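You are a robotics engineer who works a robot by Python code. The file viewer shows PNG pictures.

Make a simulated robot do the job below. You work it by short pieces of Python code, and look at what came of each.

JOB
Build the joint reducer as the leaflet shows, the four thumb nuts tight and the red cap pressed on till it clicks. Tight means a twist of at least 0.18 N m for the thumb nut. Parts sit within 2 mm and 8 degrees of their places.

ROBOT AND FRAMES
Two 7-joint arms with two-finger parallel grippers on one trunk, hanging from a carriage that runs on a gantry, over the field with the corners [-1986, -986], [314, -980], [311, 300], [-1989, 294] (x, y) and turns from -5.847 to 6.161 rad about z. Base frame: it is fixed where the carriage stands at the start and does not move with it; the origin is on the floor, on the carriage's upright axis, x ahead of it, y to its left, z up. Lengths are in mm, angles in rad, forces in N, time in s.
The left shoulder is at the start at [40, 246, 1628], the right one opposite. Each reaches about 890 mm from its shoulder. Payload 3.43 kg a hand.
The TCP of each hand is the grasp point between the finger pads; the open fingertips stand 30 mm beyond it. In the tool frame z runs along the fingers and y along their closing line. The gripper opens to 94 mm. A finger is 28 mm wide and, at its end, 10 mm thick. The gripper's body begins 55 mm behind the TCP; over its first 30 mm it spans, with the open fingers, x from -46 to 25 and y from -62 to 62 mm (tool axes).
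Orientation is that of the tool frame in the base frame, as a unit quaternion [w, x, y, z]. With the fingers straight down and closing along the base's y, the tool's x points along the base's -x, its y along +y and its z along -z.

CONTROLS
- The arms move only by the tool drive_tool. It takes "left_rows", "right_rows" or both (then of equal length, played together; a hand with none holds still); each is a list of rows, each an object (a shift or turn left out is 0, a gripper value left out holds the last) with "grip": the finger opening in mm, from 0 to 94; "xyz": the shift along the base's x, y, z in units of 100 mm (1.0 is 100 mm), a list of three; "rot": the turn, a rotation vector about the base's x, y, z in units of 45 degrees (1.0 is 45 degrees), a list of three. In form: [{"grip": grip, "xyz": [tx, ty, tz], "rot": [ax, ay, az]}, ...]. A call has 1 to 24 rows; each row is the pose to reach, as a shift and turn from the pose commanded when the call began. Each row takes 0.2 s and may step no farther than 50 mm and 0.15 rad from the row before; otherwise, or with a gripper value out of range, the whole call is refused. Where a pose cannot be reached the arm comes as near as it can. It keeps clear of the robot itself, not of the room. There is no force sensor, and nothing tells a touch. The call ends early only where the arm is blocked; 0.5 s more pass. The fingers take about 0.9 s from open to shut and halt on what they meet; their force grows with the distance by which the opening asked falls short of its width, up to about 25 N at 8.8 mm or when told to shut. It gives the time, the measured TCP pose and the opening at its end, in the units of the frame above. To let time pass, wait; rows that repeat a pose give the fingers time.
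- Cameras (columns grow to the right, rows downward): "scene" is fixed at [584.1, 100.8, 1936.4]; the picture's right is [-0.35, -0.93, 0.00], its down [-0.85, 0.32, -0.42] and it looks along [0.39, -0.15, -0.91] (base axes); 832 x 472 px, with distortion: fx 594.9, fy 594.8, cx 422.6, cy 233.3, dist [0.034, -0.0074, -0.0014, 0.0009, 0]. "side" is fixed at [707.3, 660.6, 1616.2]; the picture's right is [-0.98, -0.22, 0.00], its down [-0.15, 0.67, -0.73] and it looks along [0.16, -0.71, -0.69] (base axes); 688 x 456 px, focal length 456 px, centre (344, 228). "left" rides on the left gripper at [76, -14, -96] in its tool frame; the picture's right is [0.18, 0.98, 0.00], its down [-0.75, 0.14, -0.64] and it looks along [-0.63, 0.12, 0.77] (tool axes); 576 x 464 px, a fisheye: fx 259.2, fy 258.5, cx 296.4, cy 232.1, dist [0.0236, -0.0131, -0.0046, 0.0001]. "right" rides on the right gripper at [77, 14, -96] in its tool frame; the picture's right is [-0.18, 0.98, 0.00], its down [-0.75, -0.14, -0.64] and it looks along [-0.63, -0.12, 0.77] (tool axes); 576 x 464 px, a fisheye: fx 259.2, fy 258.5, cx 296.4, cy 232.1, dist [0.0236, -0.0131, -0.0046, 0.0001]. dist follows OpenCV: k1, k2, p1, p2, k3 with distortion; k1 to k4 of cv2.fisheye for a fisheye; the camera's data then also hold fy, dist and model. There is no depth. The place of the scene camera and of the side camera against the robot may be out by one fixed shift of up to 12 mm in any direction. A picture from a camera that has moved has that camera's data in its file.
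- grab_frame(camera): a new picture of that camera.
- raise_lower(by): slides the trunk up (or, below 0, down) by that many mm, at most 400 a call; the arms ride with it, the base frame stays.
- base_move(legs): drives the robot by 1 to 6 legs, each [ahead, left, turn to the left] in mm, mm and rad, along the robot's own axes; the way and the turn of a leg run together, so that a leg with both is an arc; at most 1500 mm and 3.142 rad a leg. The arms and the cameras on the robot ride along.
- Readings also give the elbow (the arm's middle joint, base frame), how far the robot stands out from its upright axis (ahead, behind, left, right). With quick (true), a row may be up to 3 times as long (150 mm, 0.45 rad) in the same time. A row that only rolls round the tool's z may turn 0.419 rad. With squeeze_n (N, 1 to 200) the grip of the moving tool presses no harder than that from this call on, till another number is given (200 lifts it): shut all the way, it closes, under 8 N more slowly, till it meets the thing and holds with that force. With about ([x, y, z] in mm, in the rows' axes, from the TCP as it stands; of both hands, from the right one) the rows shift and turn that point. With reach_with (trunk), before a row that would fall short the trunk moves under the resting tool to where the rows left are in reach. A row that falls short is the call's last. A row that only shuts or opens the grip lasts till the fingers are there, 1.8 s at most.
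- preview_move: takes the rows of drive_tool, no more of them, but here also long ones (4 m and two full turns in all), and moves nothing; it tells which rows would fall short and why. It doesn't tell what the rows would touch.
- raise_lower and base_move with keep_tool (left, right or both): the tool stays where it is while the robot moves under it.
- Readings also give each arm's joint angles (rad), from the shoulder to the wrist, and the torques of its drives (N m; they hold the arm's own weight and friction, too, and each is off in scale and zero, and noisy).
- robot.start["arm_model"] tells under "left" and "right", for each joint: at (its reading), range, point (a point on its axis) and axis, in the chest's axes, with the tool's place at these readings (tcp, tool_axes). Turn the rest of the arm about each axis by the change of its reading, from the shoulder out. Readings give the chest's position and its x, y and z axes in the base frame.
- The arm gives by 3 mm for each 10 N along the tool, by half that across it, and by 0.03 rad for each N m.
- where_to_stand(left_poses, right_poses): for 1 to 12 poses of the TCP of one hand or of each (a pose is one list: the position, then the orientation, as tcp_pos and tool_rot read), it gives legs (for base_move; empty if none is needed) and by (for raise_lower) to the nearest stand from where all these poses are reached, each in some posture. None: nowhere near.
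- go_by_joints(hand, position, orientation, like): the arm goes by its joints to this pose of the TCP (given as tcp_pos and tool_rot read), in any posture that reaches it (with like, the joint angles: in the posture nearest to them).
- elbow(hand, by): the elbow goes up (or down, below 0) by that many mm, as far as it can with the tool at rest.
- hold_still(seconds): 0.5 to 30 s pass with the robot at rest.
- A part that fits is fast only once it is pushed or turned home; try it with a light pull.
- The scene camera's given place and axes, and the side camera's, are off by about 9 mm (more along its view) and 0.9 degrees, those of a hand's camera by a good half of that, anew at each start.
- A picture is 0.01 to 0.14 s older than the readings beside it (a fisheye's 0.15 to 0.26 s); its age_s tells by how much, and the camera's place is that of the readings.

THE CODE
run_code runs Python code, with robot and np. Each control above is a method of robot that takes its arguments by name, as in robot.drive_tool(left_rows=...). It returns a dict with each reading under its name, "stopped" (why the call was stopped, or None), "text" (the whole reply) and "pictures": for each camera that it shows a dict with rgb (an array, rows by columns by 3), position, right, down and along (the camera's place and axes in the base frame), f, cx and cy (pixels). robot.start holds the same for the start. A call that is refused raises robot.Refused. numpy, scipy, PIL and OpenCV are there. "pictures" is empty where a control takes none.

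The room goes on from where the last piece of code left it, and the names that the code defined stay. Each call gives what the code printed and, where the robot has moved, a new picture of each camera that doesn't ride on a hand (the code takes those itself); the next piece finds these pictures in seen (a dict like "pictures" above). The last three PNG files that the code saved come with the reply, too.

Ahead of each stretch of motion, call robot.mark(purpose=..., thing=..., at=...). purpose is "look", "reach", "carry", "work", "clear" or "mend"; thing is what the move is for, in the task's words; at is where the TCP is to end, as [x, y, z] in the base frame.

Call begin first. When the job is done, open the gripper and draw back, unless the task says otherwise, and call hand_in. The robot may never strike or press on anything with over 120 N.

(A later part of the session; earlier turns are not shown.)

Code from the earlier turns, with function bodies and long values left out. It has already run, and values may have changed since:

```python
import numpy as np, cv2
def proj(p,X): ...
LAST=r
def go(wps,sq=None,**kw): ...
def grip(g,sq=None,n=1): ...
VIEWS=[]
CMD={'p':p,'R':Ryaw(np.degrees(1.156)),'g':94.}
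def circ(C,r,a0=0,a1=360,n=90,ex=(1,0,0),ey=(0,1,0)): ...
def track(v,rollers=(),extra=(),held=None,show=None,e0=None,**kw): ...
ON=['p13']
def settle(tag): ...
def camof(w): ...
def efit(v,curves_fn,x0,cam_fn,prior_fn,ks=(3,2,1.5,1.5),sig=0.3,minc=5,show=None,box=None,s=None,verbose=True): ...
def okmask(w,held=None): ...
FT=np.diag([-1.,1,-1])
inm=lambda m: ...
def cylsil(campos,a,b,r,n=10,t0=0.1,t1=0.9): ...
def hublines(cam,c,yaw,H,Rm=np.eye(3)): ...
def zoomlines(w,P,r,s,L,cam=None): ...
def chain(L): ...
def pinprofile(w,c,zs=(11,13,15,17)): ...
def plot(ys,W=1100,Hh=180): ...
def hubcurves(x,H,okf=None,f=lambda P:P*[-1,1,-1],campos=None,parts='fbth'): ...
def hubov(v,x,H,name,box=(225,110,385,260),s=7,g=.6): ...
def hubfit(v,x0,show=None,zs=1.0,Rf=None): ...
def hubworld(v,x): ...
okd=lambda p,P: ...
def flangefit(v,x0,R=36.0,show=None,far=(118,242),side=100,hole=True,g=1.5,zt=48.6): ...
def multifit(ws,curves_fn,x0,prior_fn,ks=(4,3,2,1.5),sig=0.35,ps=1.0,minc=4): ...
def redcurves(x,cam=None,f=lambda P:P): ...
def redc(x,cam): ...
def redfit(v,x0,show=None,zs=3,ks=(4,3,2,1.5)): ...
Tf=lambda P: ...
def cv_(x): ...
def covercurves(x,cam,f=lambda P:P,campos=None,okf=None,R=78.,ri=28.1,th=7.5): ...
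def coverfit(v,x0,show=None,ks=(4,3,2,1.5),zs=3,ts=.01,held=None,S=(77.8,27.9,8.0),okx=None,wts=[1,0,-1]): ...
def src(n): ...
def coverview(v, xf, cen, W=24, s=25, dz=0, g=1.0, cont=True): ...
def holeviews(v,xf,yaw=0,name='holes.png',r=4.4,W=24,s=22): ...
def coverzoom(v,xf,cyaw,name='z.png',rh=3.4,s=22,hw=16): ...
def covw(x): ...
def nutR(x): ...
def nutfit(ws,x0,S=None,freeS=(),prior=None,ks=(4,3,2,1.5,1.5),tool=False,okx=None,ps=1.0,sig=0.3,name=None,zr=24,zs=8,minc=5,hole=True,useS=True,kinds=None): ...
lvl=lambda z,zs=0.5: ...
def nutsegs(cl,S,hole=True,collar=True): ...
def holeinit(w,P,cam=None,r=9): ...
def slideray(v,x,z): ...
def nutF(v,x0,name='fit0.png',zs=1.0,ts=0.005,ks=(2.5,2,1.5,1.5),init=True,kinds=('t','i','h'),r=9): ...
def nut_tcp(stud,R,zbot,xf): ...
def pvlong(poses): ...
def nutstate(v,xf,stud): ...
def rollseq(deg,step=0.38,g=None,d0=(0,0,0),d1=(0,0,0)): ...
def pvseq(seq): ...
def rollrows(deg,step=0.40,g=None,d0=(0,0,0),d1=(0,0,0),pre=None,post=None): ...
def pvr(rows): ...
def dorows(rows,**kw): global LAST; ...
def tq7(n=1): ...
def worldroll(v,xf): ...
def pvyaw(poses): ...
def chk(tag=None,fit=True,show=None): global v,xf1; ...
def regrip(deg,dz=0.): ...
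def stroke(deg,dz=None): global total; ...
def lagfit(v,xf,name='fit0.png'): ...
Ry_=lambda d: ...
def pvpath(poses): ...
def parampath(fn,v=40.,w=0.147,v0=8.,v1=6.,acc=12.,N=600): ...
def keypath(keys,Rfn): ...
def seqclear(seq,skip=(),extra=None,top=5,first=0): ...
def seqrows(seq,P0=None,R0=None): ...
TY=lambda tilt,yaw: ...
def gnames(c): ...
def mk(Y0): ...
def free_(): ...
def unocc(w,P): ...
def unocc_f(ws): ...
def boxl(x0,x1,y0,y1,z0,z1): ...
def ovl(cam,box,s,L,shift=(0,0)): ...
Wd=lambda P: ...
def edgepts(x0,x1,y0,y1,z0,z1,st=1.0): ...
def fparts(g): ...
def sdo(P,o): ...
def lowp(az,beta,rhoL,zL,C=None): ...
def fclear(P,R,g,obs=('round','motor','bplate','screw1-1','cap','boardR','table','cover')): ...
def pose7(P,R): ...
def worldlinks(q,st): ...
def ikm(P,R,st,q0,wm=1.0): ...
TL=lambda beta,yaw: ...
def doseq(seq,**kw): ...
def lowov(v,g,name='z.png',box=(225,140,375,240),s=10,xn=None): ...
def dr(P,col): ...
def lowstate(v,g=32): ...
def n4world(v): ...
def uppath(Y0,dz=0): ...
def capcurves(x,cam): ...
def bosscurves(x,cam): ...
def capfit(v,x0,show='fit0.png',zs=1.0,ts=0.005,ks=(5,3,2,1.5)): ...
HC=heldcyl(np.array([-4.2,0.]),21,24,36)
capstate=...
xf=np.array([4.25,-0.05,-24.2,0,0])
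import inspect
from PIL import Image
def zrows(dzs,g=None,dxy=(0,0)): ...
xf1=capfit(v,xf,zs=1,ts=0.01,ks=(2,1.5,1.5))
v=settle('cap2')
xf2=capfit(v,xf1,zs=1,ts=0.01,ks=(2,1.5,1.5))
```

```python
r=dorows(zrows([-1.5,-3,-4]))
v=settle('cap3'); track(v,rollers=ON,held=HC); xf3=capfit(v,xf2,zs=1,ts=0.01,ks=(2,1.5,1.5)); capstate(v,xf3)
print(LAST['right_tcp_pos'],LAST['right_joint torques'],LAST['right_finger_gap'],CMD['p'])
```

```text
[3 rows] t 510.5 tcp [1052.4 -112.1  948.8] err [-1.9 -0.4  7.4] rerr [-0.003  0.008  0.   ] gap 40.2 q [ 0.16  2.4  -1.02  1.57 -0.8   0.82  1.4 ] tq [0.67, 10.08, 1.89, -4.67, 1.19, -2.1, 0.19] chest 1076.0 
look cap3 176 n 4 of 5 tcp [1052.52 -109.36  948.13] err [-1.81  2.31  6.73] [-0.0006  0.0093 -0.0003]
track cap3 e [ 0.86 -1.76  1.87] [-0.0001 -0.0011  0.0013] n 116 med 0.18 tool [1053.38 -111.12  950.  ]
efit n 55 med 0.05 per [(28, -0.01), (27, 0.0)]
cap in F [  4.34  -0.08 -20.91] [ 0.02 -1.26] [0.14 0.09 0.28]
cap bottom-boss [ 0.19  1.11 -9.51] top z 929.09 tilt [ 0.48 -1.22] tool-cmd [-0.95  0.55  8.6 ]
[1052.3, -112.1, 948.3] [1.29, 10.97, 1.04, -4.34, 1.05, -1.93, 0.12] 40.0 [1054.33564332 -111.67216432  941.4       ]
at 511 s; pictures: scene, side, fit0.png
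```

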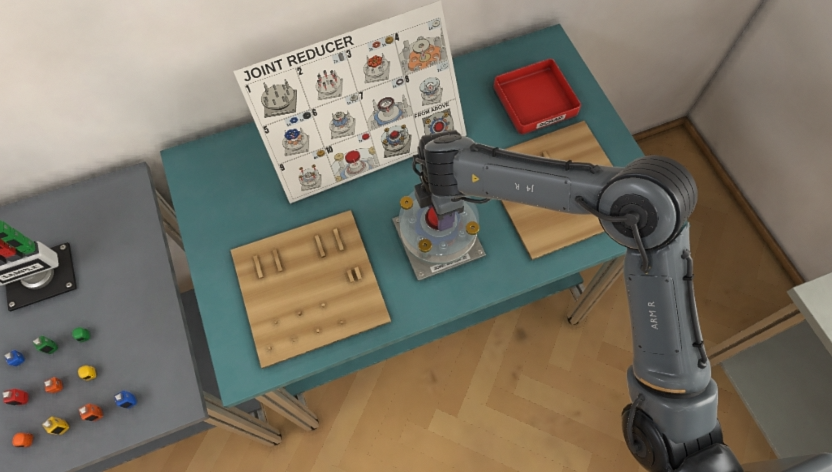

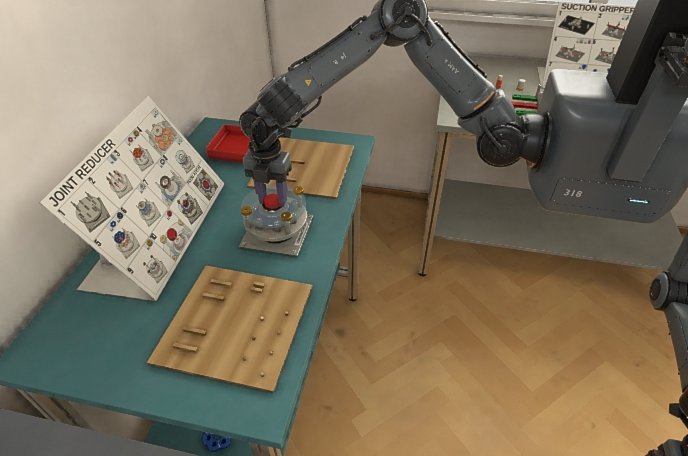

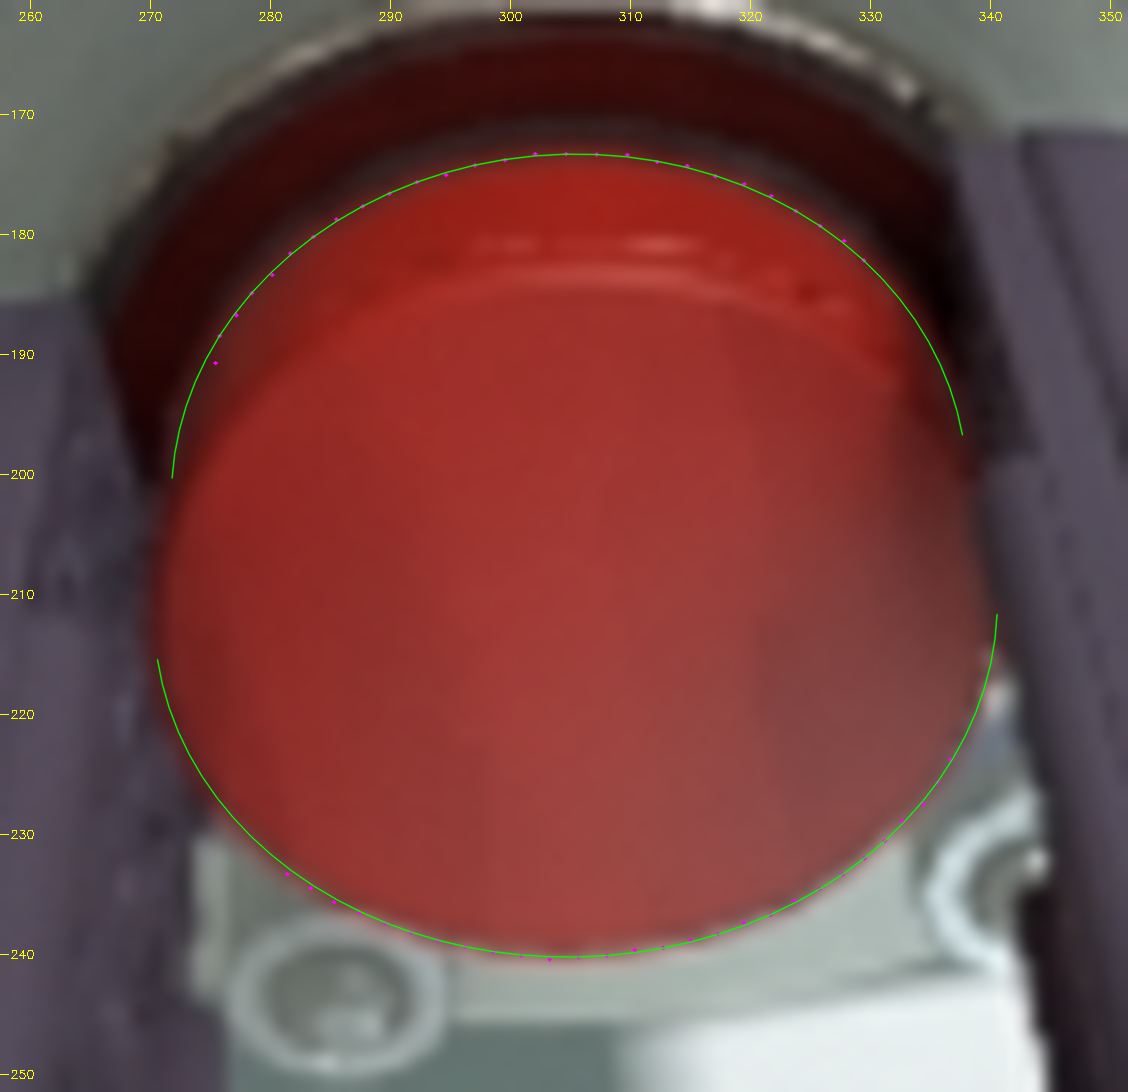

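```python
robot.mark(purpose='work',thing='red cap',at=[1053.0,-112.0,953.3])
r=dorows(zrows([3,6,9,11,12]))
v=settle('cap4'); track(v,rollers=ON,held=HC); xf4=capfit(v,xf3,zs=1,ts=0.01,ks=(2,1.5,1.5)); capstate(v,xf4)
print(LAST['right_tcp_pos'],LAST['right_joint torques'],LAST['right_finger_gap'],CMD['p'])
```

```text
[5 rows] t 512.2 tcp [1052.2 -111.3  951.1] err [-2.1  0.4 -2.3] rerr [-0.003  0.003  0.   ] gap 40.0 q [ 0.16  2.4  -1.01  1.57 -0.8   0.82  1.4 ] tq [4.37, 22.92, 4.11, -8.27, 0.36, -0.28, 0.1] chest 1076.2 
look cap4 177 n 4 of 5 tcp [1051.69 -109.93  950.95] err [-2.64  1.75 -2.45] [ 0.0002  0.0047 -0.0032]
track cap4 e [ 1.36 -1.55  1.36] [-0.0002 -0.001   0.0012] n 114 med 0.18 tool [1053.05 -111.47  952.31]
efit n 55 med 0.06 per [(28, -0.01), (27, 0.0)]
cap in F [  4.28   0.04 -20.72] [-0.46 -1.16] [0.14 0.09 0.29]
cap bottom-boss [ 0.    0.7  -7.01] top z 931.59 tilt [-0.26 -1.16] tool-cmd [-1.28  0.2  -1.09]
[1052.1, -111.4, 951.2] [4.04, 22.18, 4.52, -8.85, 0.31, -0.27, 0.1] 40.0 [1054.33564332 -111.67216432  953.4       ]
at 513 s; pictures: scene, side, fit0.png
```

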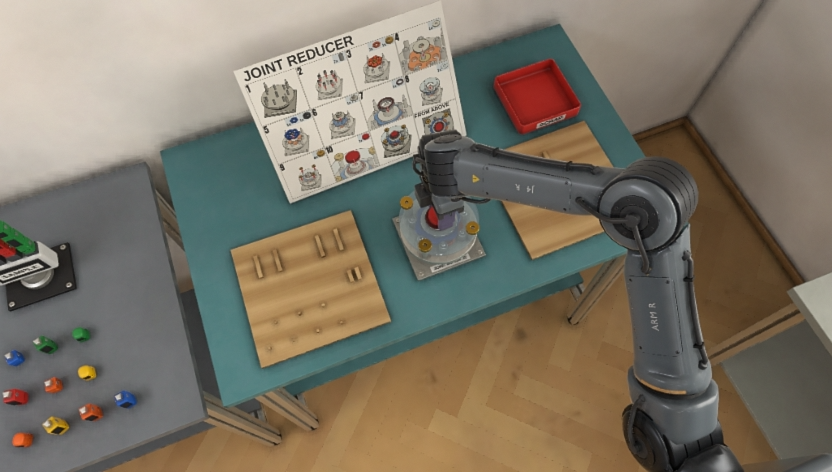

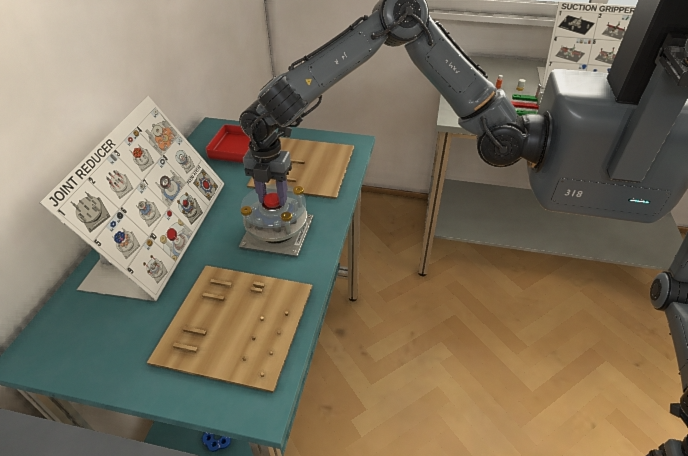

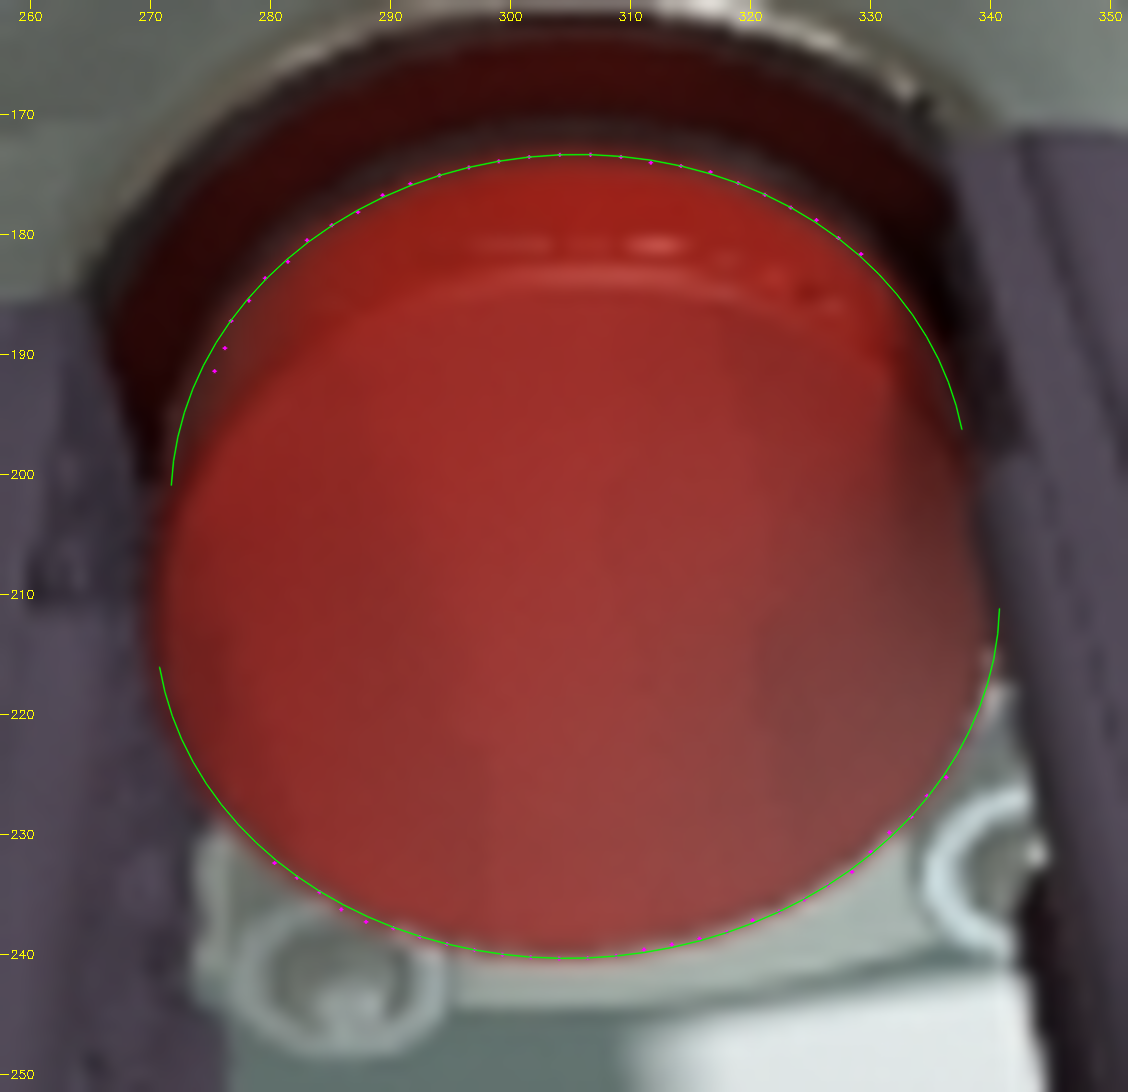

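```python
vs=VIEWS[173:178]
print([w['tag'] for w in vs], ON if len(str(ON))<600 else type(ON), HC)
ims=[]
for w in vs[1:]:
    im=np.clip(w['rgbf'],0,255)[130:250,240:370]
    im=(255*(im/255.)**0.6).astype(np.uint8)
    ims.append(np.array(Image.fromarray(im).resize((130*6,120*6),Image.BICUBIC)))
Image.fromarray(np.vstack([np.hstack(ims[:2]),np.hstack(ims[2:])])).save('cmp.png')
```

```text
['low_cap', 'cap1', 'cap2', 'cap3', 'cap4'] ['p13', 'p64', 'p116', 'p-39', 'p-141', 'p167', 'p-90'] [[ 16.8          0.          24.        ]
 [ 15.20147018   8.03635208  24.        ]
 [ 10.6492424   14.8492424   24.        ]
 [  3.83635208  19.40147018  24.        ]
 [ -4.2         21.          24.        ]
 [-12.23635208  19.40147018  24.        ]
 [-19.0492424   14.8492424   24.        ]
 [-23.60147018   8.03635208  24.        ]
 [-25.2          0.          24.        ]
 [-23.60147018  -8.03635208  24.        ]
 [-19.0492424  -14.8492424   24.        ]
 [-12.23635208 -19.40147018  24.        ]
 [ -4.2        -21.          24.        ]
 [  3.83635208 -19.40147018  24.        ]
 [ 10.6492424  -14.8492424   24.        ]
 [ 15.20147018  -8.03635208  24.        ]
 [ 16.8          0.          36.        ]
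 [ 15.20147018   8.03635208  36.        ]
 [ 10.6492424   14.8492424   36.        ]
 [  3.83635208  19.40147018  36.        ]
 [ -4.2         21.          36.        ]
 [-12.23635208  19.40147018  36.        ]
 [-19.0492424   14.8492424   36.        ]
 [-23.60147018   8.03635208  36.        ]
 [-25.2          0.          36.        ]
 [-23.60147018  -8.03635208  36.        ]
 [-19.0492424  -14.8492424   36.        ]
 [-12.23635208 -19.40147018  36.        ]
 [ -4.2        -21.          36.        ]
 [  3.83635208 -19.40147018  36.        ]
 [ 10.6492424  -14.8492424   36.        ]
 [ 15.20147018  -8.03635208  36.        ]]
at 513 s; pictures: cmp.png
```

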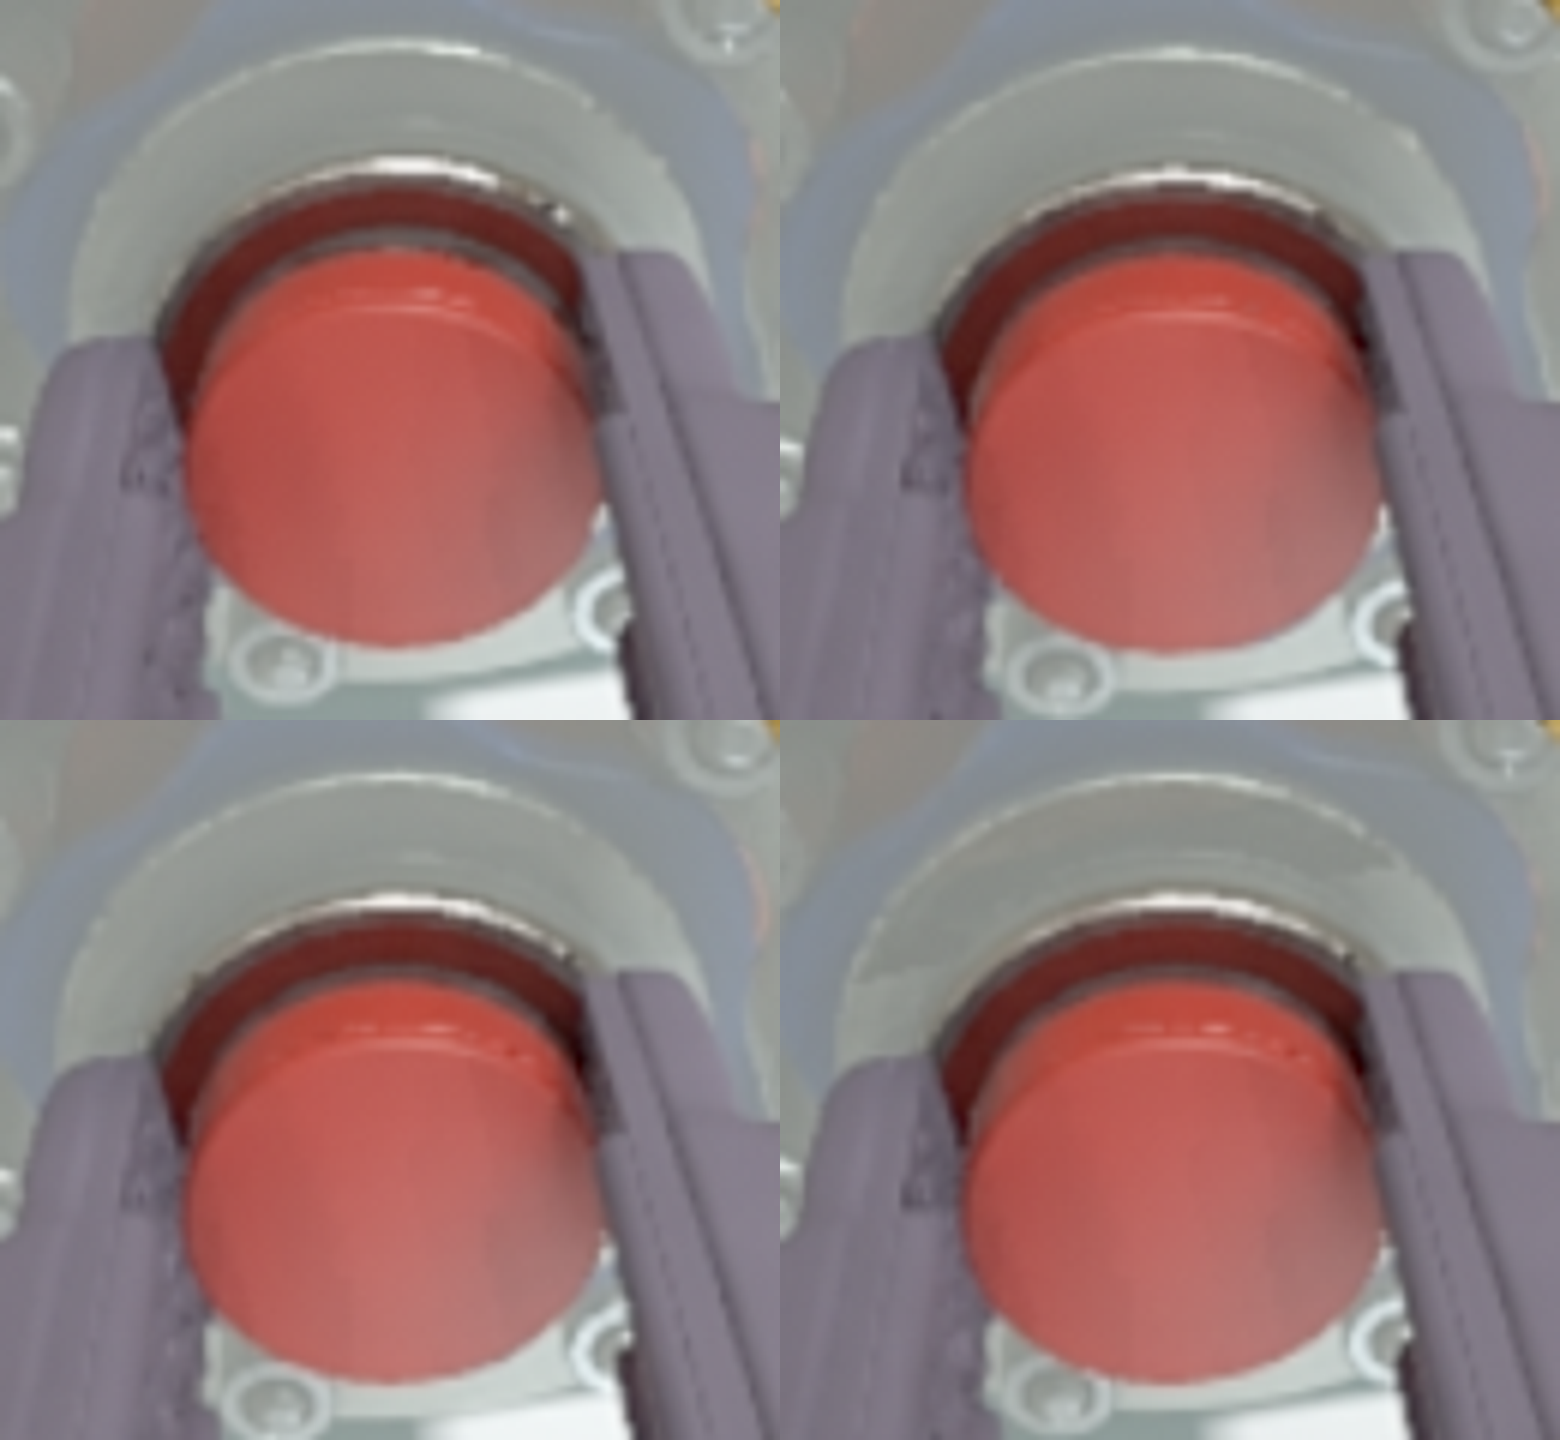

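```python
r=dorows(zrows([0.8,1.6]))
v=settle('cap5'); track(v,rollers=ON,held=HC); xf5=capfit(v,xf4,zs=1,ts=0.01,ks=(2,1.5,1.5),show=None); capstate(v,xf5)
print(LAST['right_tcp_pos'],LAST['right_joint torques'],LAST['right_finger_gap'],CMD['p'])
def cmpv(ws,fn='cmp.png'):
    ims=[]
    for w in ws:
        im=np.clip(w['rgbf'],0,255)[130:250,240:370]
        im=(255*(im/255.)**0.6).astype(np.uint8)
        ims.append(np.array(Image.fromarray(im).resize((130*6,120*6),Image.BICUBIC)))
    Image.fromarray(np.hstack(ims)).save(fn)
cmpv(VIEWS[-2:])
```

```text
[2 rows] t 513.4 tcp [1053.1 -111.1  955.5] err [-1.2  0.6  0.5] rerr [-0.001  0.001  0.   ] gap 40.0 q [ 0.16  2.41 -1.01  1.57 -0.8   0.82  1.4 ] tq [2.6, 20.44, 4.24, -7.47, 0.19, -0.03, 0.11] chest 1076.4 
look cap5 178 n 4 of 5 tcp [1053.08 -111.04  953.98] err [-1.26  0.63 -1.02] [-0.0011  0.0023 -0.0026]
track cap5 e [ 0.52 -0.42  1.79] [-0.0001 -0.0001  0.0013] n 114 med 0.18 tool [1053.6  -111.46  955.77]
efit n 54 med 0.14 per [(27, -0.0), (27, 0.0)]
cap in F [  3.95  -0.04 -20.21] [-0.51 -0.79] [0.14 0.09 0.29]
cap bottom-boss [ 0.68  0.27 -3.04] top z 935.56 tilt [-0.39 -0.72] tool-cmd [-0.74  0.21  0.77]
[1053.0, -111.1, 955.5] [2.99, 19.24, 3.91, -7.03, 0.27, -0.15, 0.1] 40.0 [1054.33564332 -111.67216432  955.        ]
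at 514 s; pictures: scene, side, cmp.png
```

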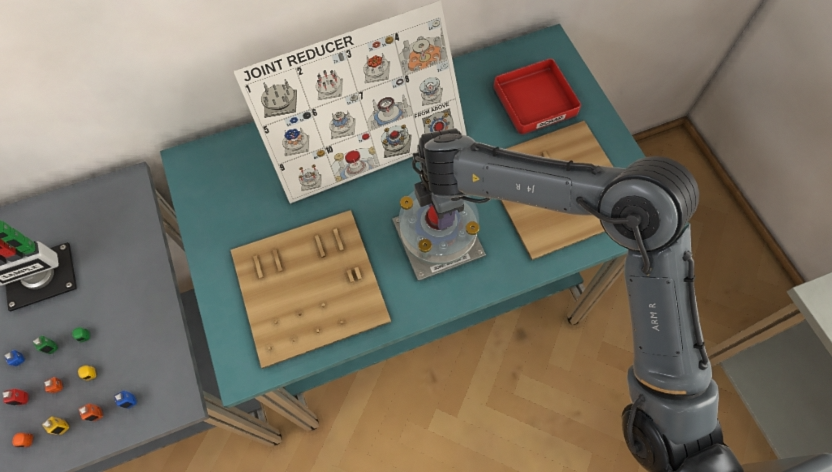

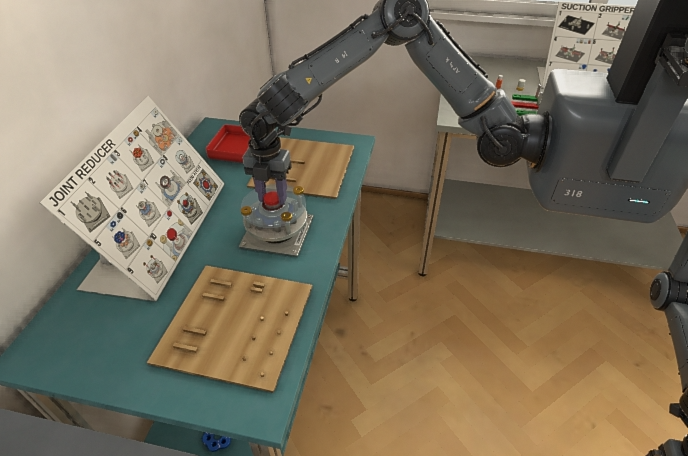

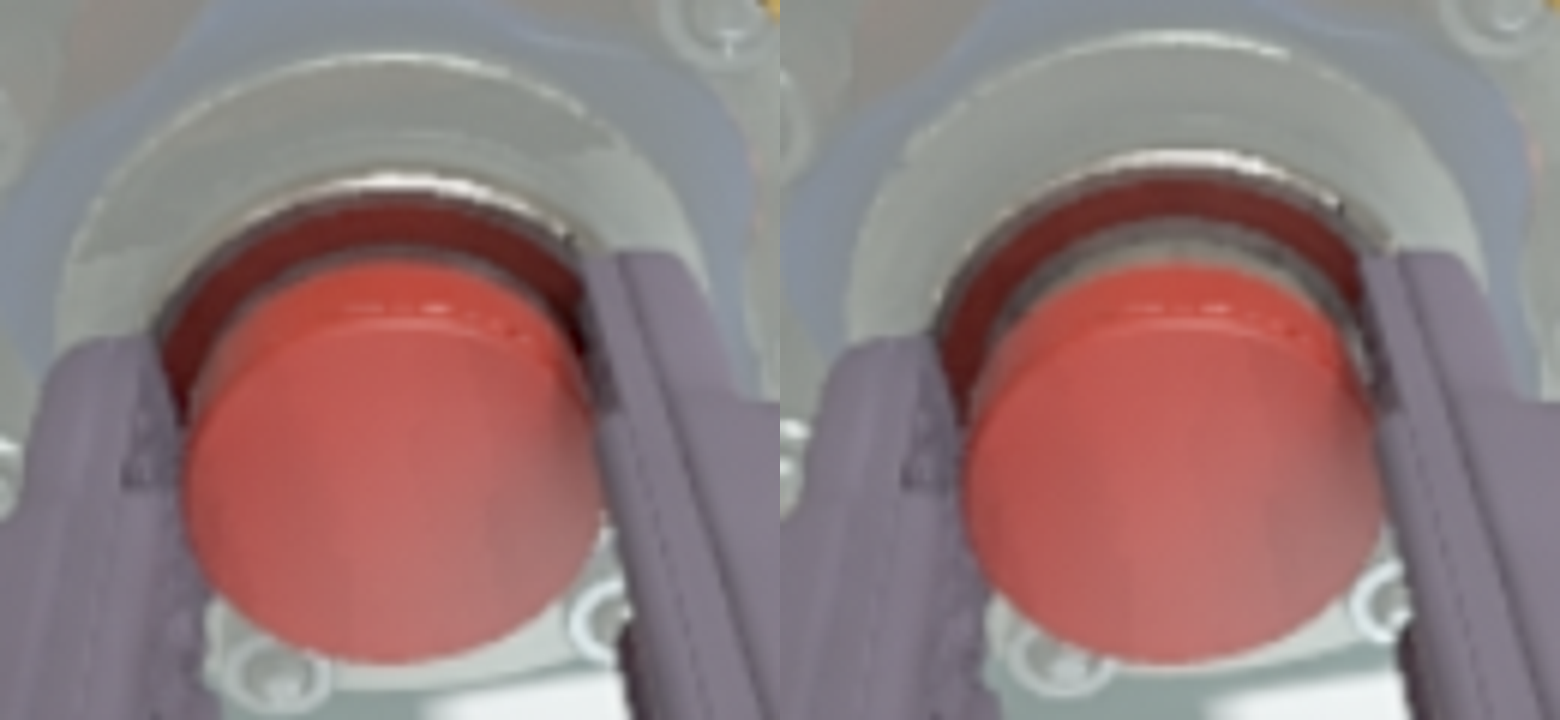

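```python
robot.mark(purpose='mend',thing='red cap',at=[1053.5,-111.5,969.0])
r=dorows(zrows([3,8,12,14]))
v=settle('cap6'); track(v,rollers=ON,held=HC); xf6=capfit(v,xf5,zs=1,ts=0.01,ks=(2,1.5,1.5),show=None); capstate(v,xf6)
print(LAST['right_tcp_pos'],LAST['right_joint torques'],LAST['right_finger_gap'],CMD['p'])
cmpv(VIEWS[-2:])
```

```text
[4 rows] t 515.1 tcp [1053.1 -111.5  968.3] err [-1.2  0.2 -0.7] rerr [-0.001  0.001  0.   ] gap 40.0 q [ 0.16  2.43 -1.    1.56 -0.82  0.85  1.38] tq [3.39, 19.95, 3.51, -6.59, 0.17, 0.1, 0.06] chest 1074.7 
look cap6 179 n 4 of 5 tcp [1055.26 -110.22  968.65] err [ 0.92  1.46 -0.35] [-0.0018  0.001  -0.0033]
track cap6 e [-1.65 -0.91  0.74] [-0.0008  0.0001  0.0012] n 110 med 0.14 tool [1053.61 -111.12  969.39]
efit n 54 med 0.03 per [(27, 0.0), (27, -0.0)]
cap in F [  3.89   0.   -20.11] [-0.55 -0.96] [0.14 0.09 0.28]
cap bottom-boss [ 0.69  0.53 10.67] top z 949.26 tilt [-0.49 -0.82] tool-cmd [-0.73  0.55  0.39]
[1053.1, -111.6, 968.3] [3.37, 19.54, 3.91, -6.85, 0.23, 0.04, 0.08] 40.0 [1054.33564332 -111.67216432  969.        ]
at 516 s; pictures: scene, side, cmp.png
```

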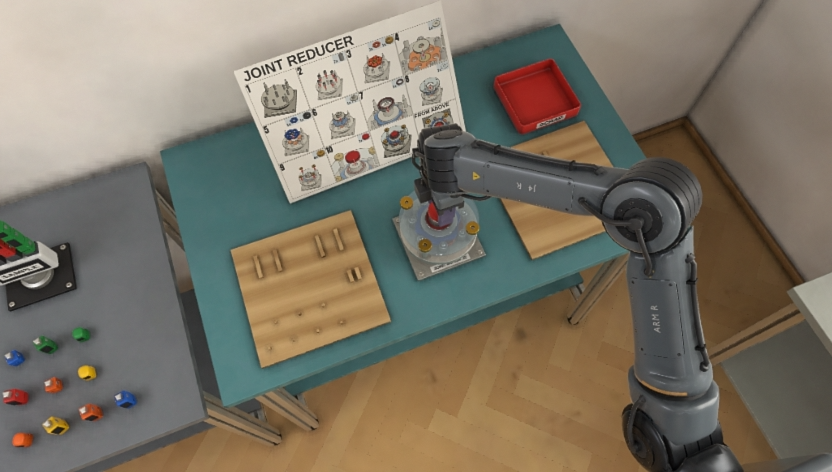

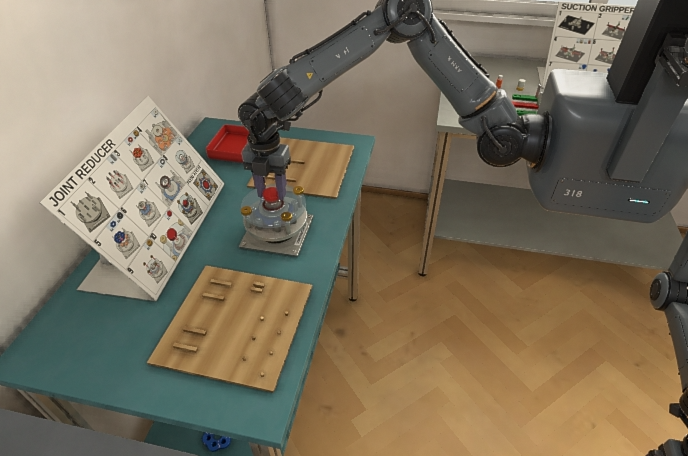

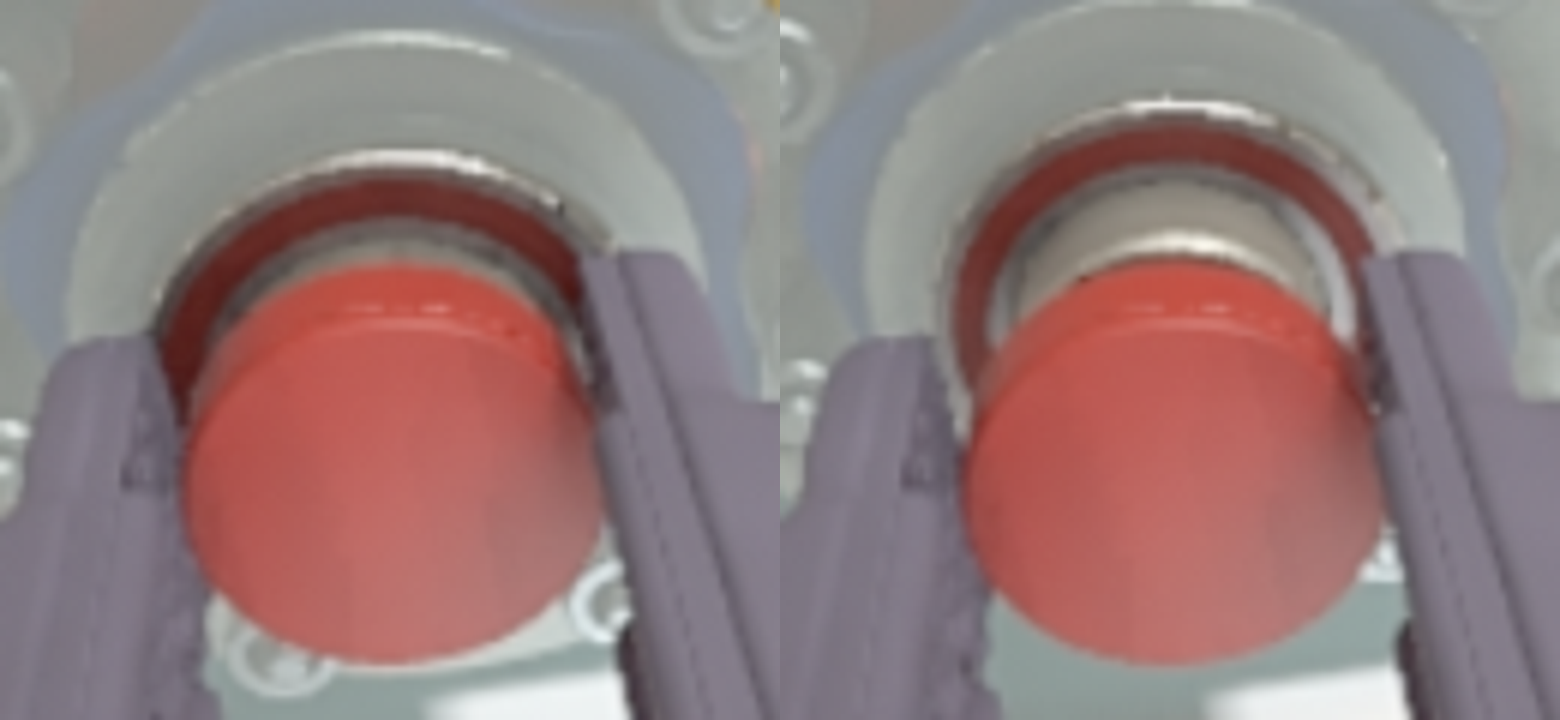

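```python
xs_={'low_cap':xf,'cap1':xf1,'cap2':xf2,'cap3':xf3,'cap4':xf4,'cap5':xf5,'cap6':xf6}
def sealfit(w,xc,z0=914.3,fixxy=None,show=None,held=True):
    cam=camof(w)
    if held:
        Hc=np.vstack([circ([-xc[0],xc[1],-xc[2]+dz],21.2,n=24) for dz in (0,12)])
        okf=okmask(w,Hc)
    else: okf=okmask(w)
    def cv_(x):
        C=redcurves(np.r_[x[:3],0,0,24.82,20.41]); p=proj(cam,C[0][0]); s=np.sign(np.sum(p[:-1,0]*p[1:,1]-p[1:,0]*p[:-1,1]))
        C[0][1].update(pol=-s,k=3,ok=okf); C[1][1].update(pol=s,k=3,ok=okf); return C
    x0=np.array([1053.2,-107.3,z0])
    pr=(lambda x:(x-x0)/[2,2,3]) if fixxy is None else (lambda x:(x-np.r_[fixxy,z0])/[0.2,0.2,3])
    x,sg=efit(w,cv_,x0,lambda x:cam,pr,ks=(3,2,1.5,1.5),minc=2,show=show,verbose=False)
    return x,sg
for w in VIEWS[173:]:
    xc=xs_[w['tag']]; top=w['T']+w['TR']@FT@xc[:3]
    x,sg=sealfit(w,xc,show='fit0.png' if w['tag']=='cap6' else None)
    x2,sg2=sealfit(w,xc,fixxy=[1053.2,-107.3])
    print(w['tag'],'cap top',top.round(2),'seal',x.round(2),sg.round(2),'| z at fixed xy',x2[2].round(2),'cap-seal',(top-x).round(2),(top[2]-x2[2]).round(2))
```

```text
low_cap cap top [1053.27 -107.88  939.9 ] seal [1052.82 -106.33  913.38] [0.11 0.43 1.06] | z at fixed xy 915.2 cap-seal [ 0.45 -1.54 26.52] 24.7
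cap1 cap top [1053.65 -107.44  931.45] seal [1053.21 -107.1   914.8 ] [0.17 0.75 1.78] | z at fixed xy 915.28 cap-seal [ 0.44 -0.34 16.65] 16.17
cap2 cap top [1053.23 -107.18  929.7 ] seal [1053.1  -106.32  912.96] [0.19 0.78 1.81] | z at fixed xy 914.94 cap-seal [ 0.14 -0.86 16.74] 14.76
cap3 cap top [1053.29 -106.8   929.09] seal [1052.98 -106.89  914.46] [0.18 0.78 1.8 ] | z at fixed xy 915.29 cap-seal [ 0.31  0.09 14.63] 13.79
cap4 cap top [1052.95 -107.19  931.59] seal [1052.84 -106.9   915.9 ] [0.19 0.77 1.79] | z at fixed xy 916.77 cap-seal [ 0.11 -0.29 15.69] 14.83
cap5 cap top [1053.6  -107.53  935.56] seal [1053.02 -107.02  913.88] [0.14 0.59 1.37] | z at fixed xy 914.43 cap-seal [ 0.57 -0.51 21.68] 21.13
cap6 cap top [1053.59 -107.29  949.26] seal [1053.   -107.1   914.26] [0.08 0.32 0.83] | z at fixed xy 914.5 cap-seal [ 0.59 -0.19 35.  ] 34.76
at 516 s; pictures: fit0.png
```

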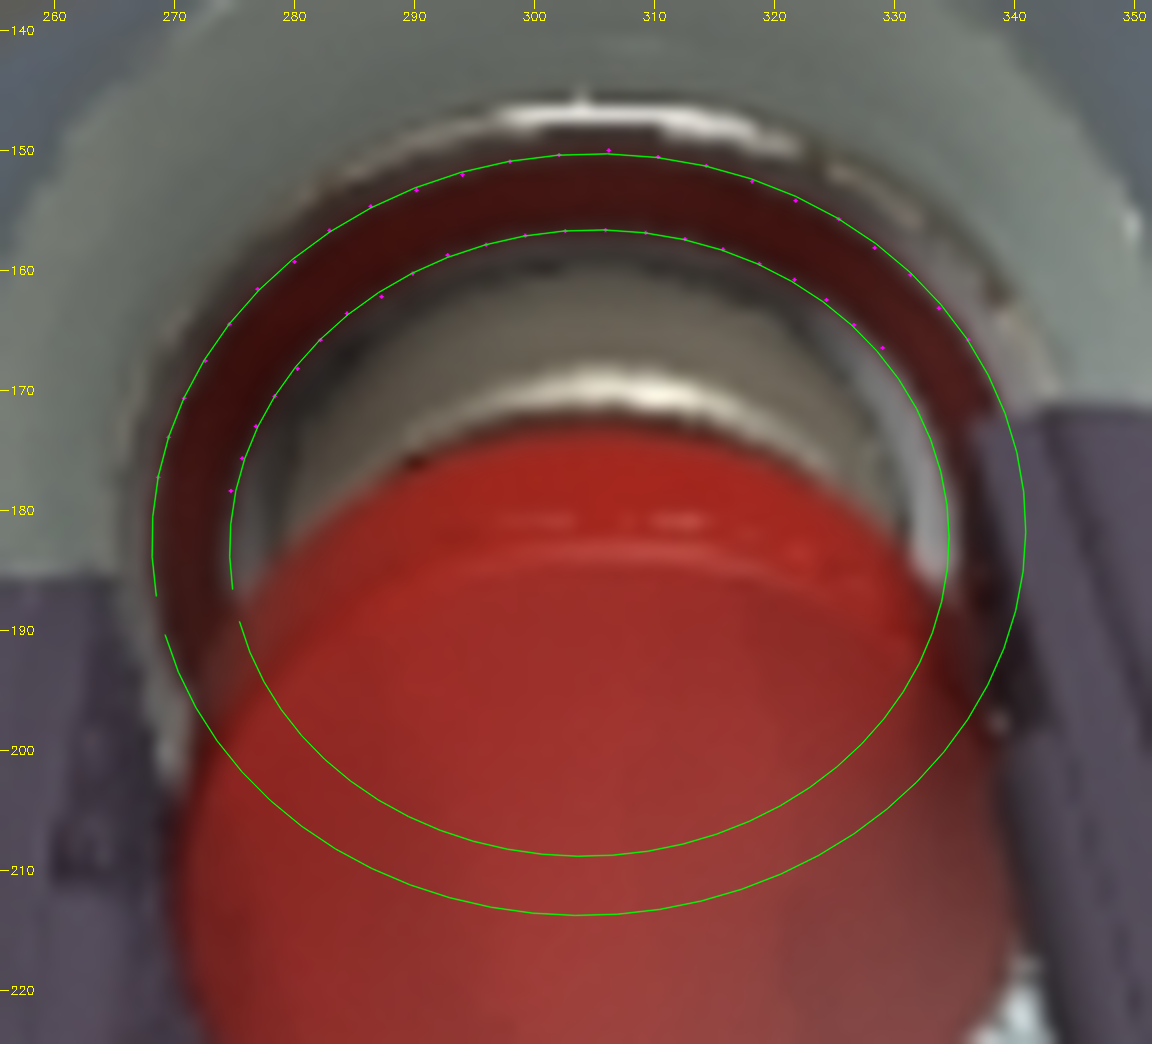

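```python
robot.mark(purpose='work',thing='red cap',at=[1053.2,-111.2,949.5])
LOG=[]
xcur=xf6
def meas(tag):
    global xcur,v
    import io,contextlib
    with contextlib.redirect_stdout(io.StringIO()):
        v=settle(tag); track(v,rollers=ON,held=HC); xcur=capfit(v,xcur,zs=1,ts=0.01,ks=(2,1.5,1.5),show=None)
        top=v['T']+v['TR']@FT@xcur[:3]
        s2,_=sealfit(v,xcur,fixxy=[1053.0,-107.1])
    xs_[tag]=xcur.copy()
    print(tag,'cmd z %.1f'%CMD['p'][2],'tool-cmd',(v['T']-CMD['p']).round(2),'cap in F z %.2f'%xcur[2],'cap top',top.round(2),'seal z %.2f'%s2[2],'tq',LAST['right_joint torques'],'read z',LAST['right_tcp_pos'][2])
    LOG.append((tag,CMD['p'][2],v['T'].copy(),top,s2))
r=dorows(zrows([-4,-8,-11,-13,-14.2],dxy=(-0.4,0)))
meas('capA')
```

```text
[5 rows] t 516.7 tcp [1052.7 -110.4  956.1] err [-1.2  1.3  1.3] rerr [-0.001  0.004 -0.003] gap 40.0 q [ 0.16  2.41 -1.01  1.57 -0.81  0.83  1.39] tq [3.03, 17.49, 3.73, -5.47, 0.41, -0.33, 0.14] chest 1074.8 
capA cmd z 954.8 tool-cmd [-0.19  0.71  2.62] cap in F z -20.33 cap top [1053.7  -106.98  937.08] seal z 914.08 tq [2.7, 17.71, 3.54, -5.73, 0.52, -0.36, 0.1] read z 956.0
at 517 s; pictures: scene, side
```

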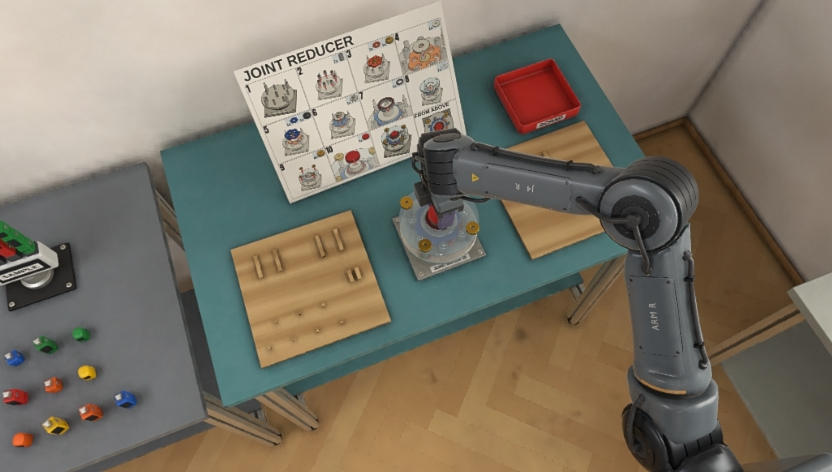

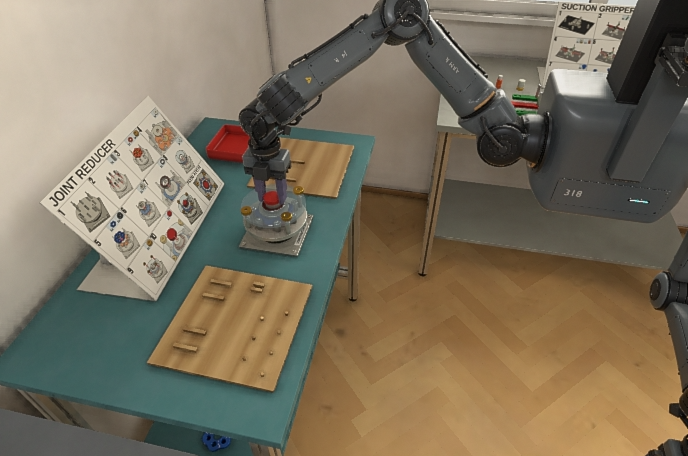

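```python
r=dorows(zrows([-0.5,-1.3],dxy=(-0.8,-0.2)))
meas('capB')
```

```text
[2 rows] t 517.9 tcp [1051.7 -111.3  953.8] err [-1.4  0.6  0.3] rerr [-0.004  0.001  0.   ] gap 40.0 q [ 0.17  2.41 -1.01  1.58 -0.81  0.82  1.4 ] tq [2.76, 19.18, 3.99, -6.88, 0.13, 0.11, 0.09] chest 1074.6 
capB cmd z 953.5 tool-cmd [-0.59  0.56  1.27] cap in F z -20.13 cap top [1052.52 -107.37  934.63] seal z 913.90 tq [3.11, 19.88, 3.8, -6.79, 0.2, 0.02, 0.09] read z 953.8
at 518 s; pictures: scene, side
```

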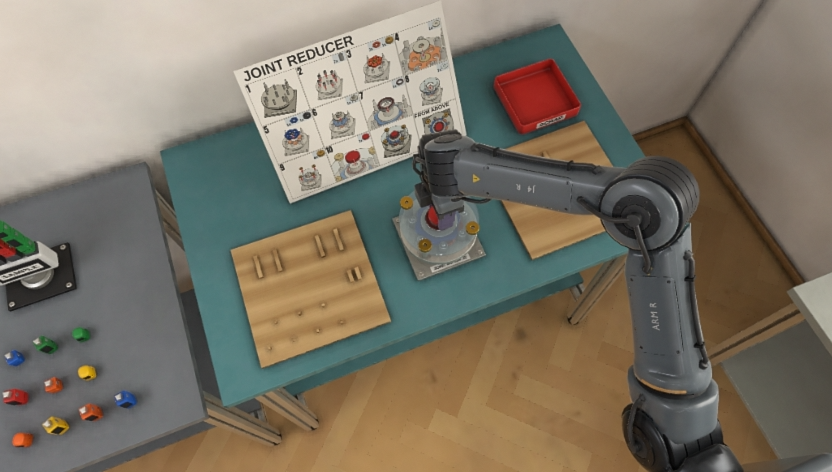

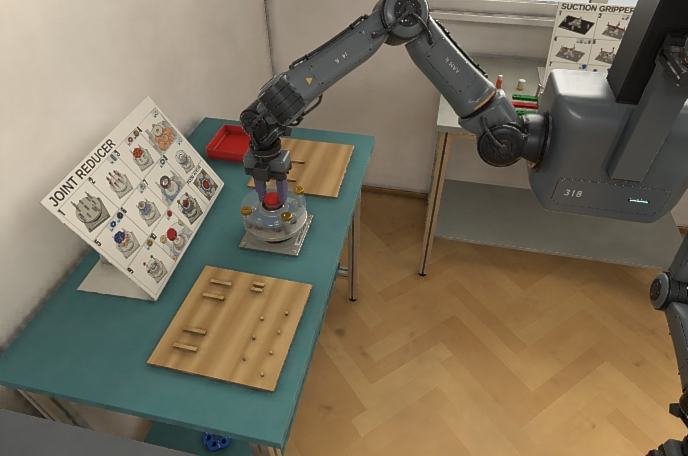

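```python
r=dorows(zrows([-1.5,-3],dxy=(0.3,0)))
meas('capC')
r=dorows(zrows([-1.0,-2]))
meas('capD')
r=dorows(zrows([-1.5]))
meas('capE')
```

```text
[2 rows] t 519.1 tcp [1052.5 -110.7  949.4] err [-0.9  1.2 -1.1] rerr [-0.004  0.001  0.   ] gap 40.0 q [ 0.17  2.4  -1.01  1.58 -0.81  0.81  1.4 ] tq [3.41, 18.49, 3.62, -6.02, 0.29, -0.06, 0.09] chest 1074.7 
capC cmd z 950.5 tool-cmd [-0.69  0.56  0.67] cap in F z -20.18 cap top [1052.66 -107.32  930.98] seal z 914.05 tq [2.86, 19.19, 3.9, -6.25, 0.23, 0.06, 0.09] read z 949.4
[2 rows] t 520.1 tcp [1052.7 -110.6  949.3] err [-0.7  1.3  0.8] rerr [-0.004  0.001  0.   ] gap 40.0 q [ 0.17  2.4  -1.01  1.58 -0.81  0.81  1.4 ] tq [3.18, 17.12, 3.09, -5.91, 0.4, -0.34, 0.07] chest 1074.7 
capD cmd z 948.5 tool-cmd [-0.34  0.68  2.56] cap in F z -20.16 cap top [1052.95 -107.19  930.91] seal z 913.90 tq [2.55, 17.97, 3.41, -6.01, 0.3, -0.18, 0.06] read z 949.3
[1 rows] t 520.9 tcp [1052.9 -110.6  949.2] err [-0.5  1.3  2.2] rerr [-0.003  0.003  0.   ] gap 40.0 q [ 0.17  2.4  -1.01  1.58 -0.81  0.81  1.4 ] tq [1.97, 15.97, 3.21, -5.75, 0.38, -0.47, 0.07] chest 1074.7 
capE cmd z 947.0 tool-cmd [-0.16  0.67  3.98] cap in F z -20.31 cap top [1053.09 -107.14  930.67] seal z 914.08 tq [2.21, 17.11, 3.32, -5.55, 0.52, -0.38, 0.1] read z 949.2
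at 521 s; pictures: scene, side
```

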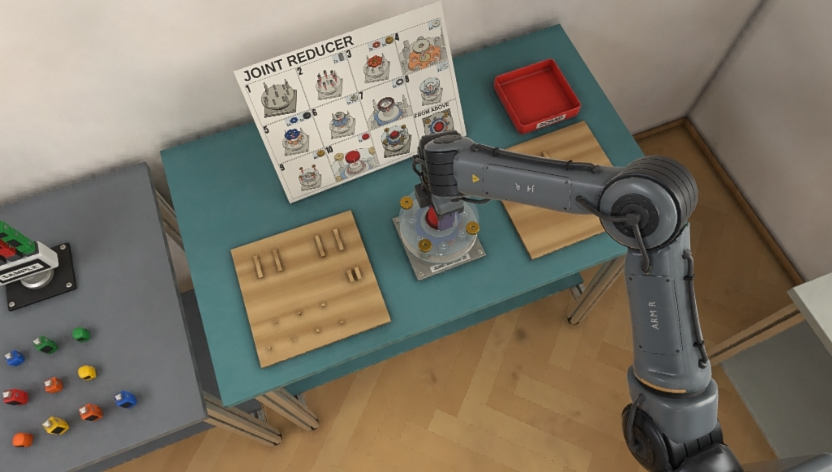

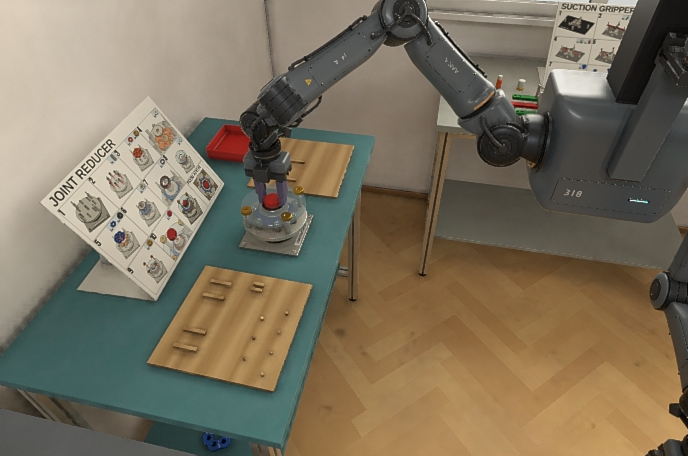

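```python
for tag in ('capF','capG','capH'):
    r=dorows(zrows([-1.5]))
    meas(tag)
    if LAST['right_tcp_pos'][2]<948.2: break
```

```text
[1 rows] t 521.8 tcp [1053.5 -110.8  949.7] err [0.1 1.1 4.2] rerr [-0.003  0.003  0.   ] gap 40.0 q [ 0.17  2.4  -1.01  1.58 -0.81  0.81  1.4 ] tq [2.15, 14.15, 2.44, -4.76, 0.57, -0.84, 0.04] chest 1074.8 
capF cmd z 945.5 tool-cmd [0.1  0.68 5.24] cap in F z -20.35 cap top [1053.31 -107.09  930.39] seal z 914.24 tq [1.97, 14.91, 2.62, -5.07, 0.66, -0.75, 0.07] read z 949.7
[1 rows] t 522.8 tcp [1053.3 -112.3  947.8] err [-0.1 -0.4  3.8] rerr [-0.001  0.004 -0.001] gap 40.0 q [ 0.18  2.4  -1.02  1.58 -0.81  0.81  1.4 ] tq [1.13, 14.11, 2.23, -5.31, 0.53, -0.77, 0.07] chest 1074.7 
capG cmd z 944.0 tool-cmd [-0.38  0.31  5.99] cap in F z -20.40 cap top [1052.86 -107.36  929.6 ] seal z 914.17 tq [1.45, 14.93, 1.87, -5.03, 0.5, -0.84, 0.13] read z 947.8
at 523 s; pictures: scene, side
```

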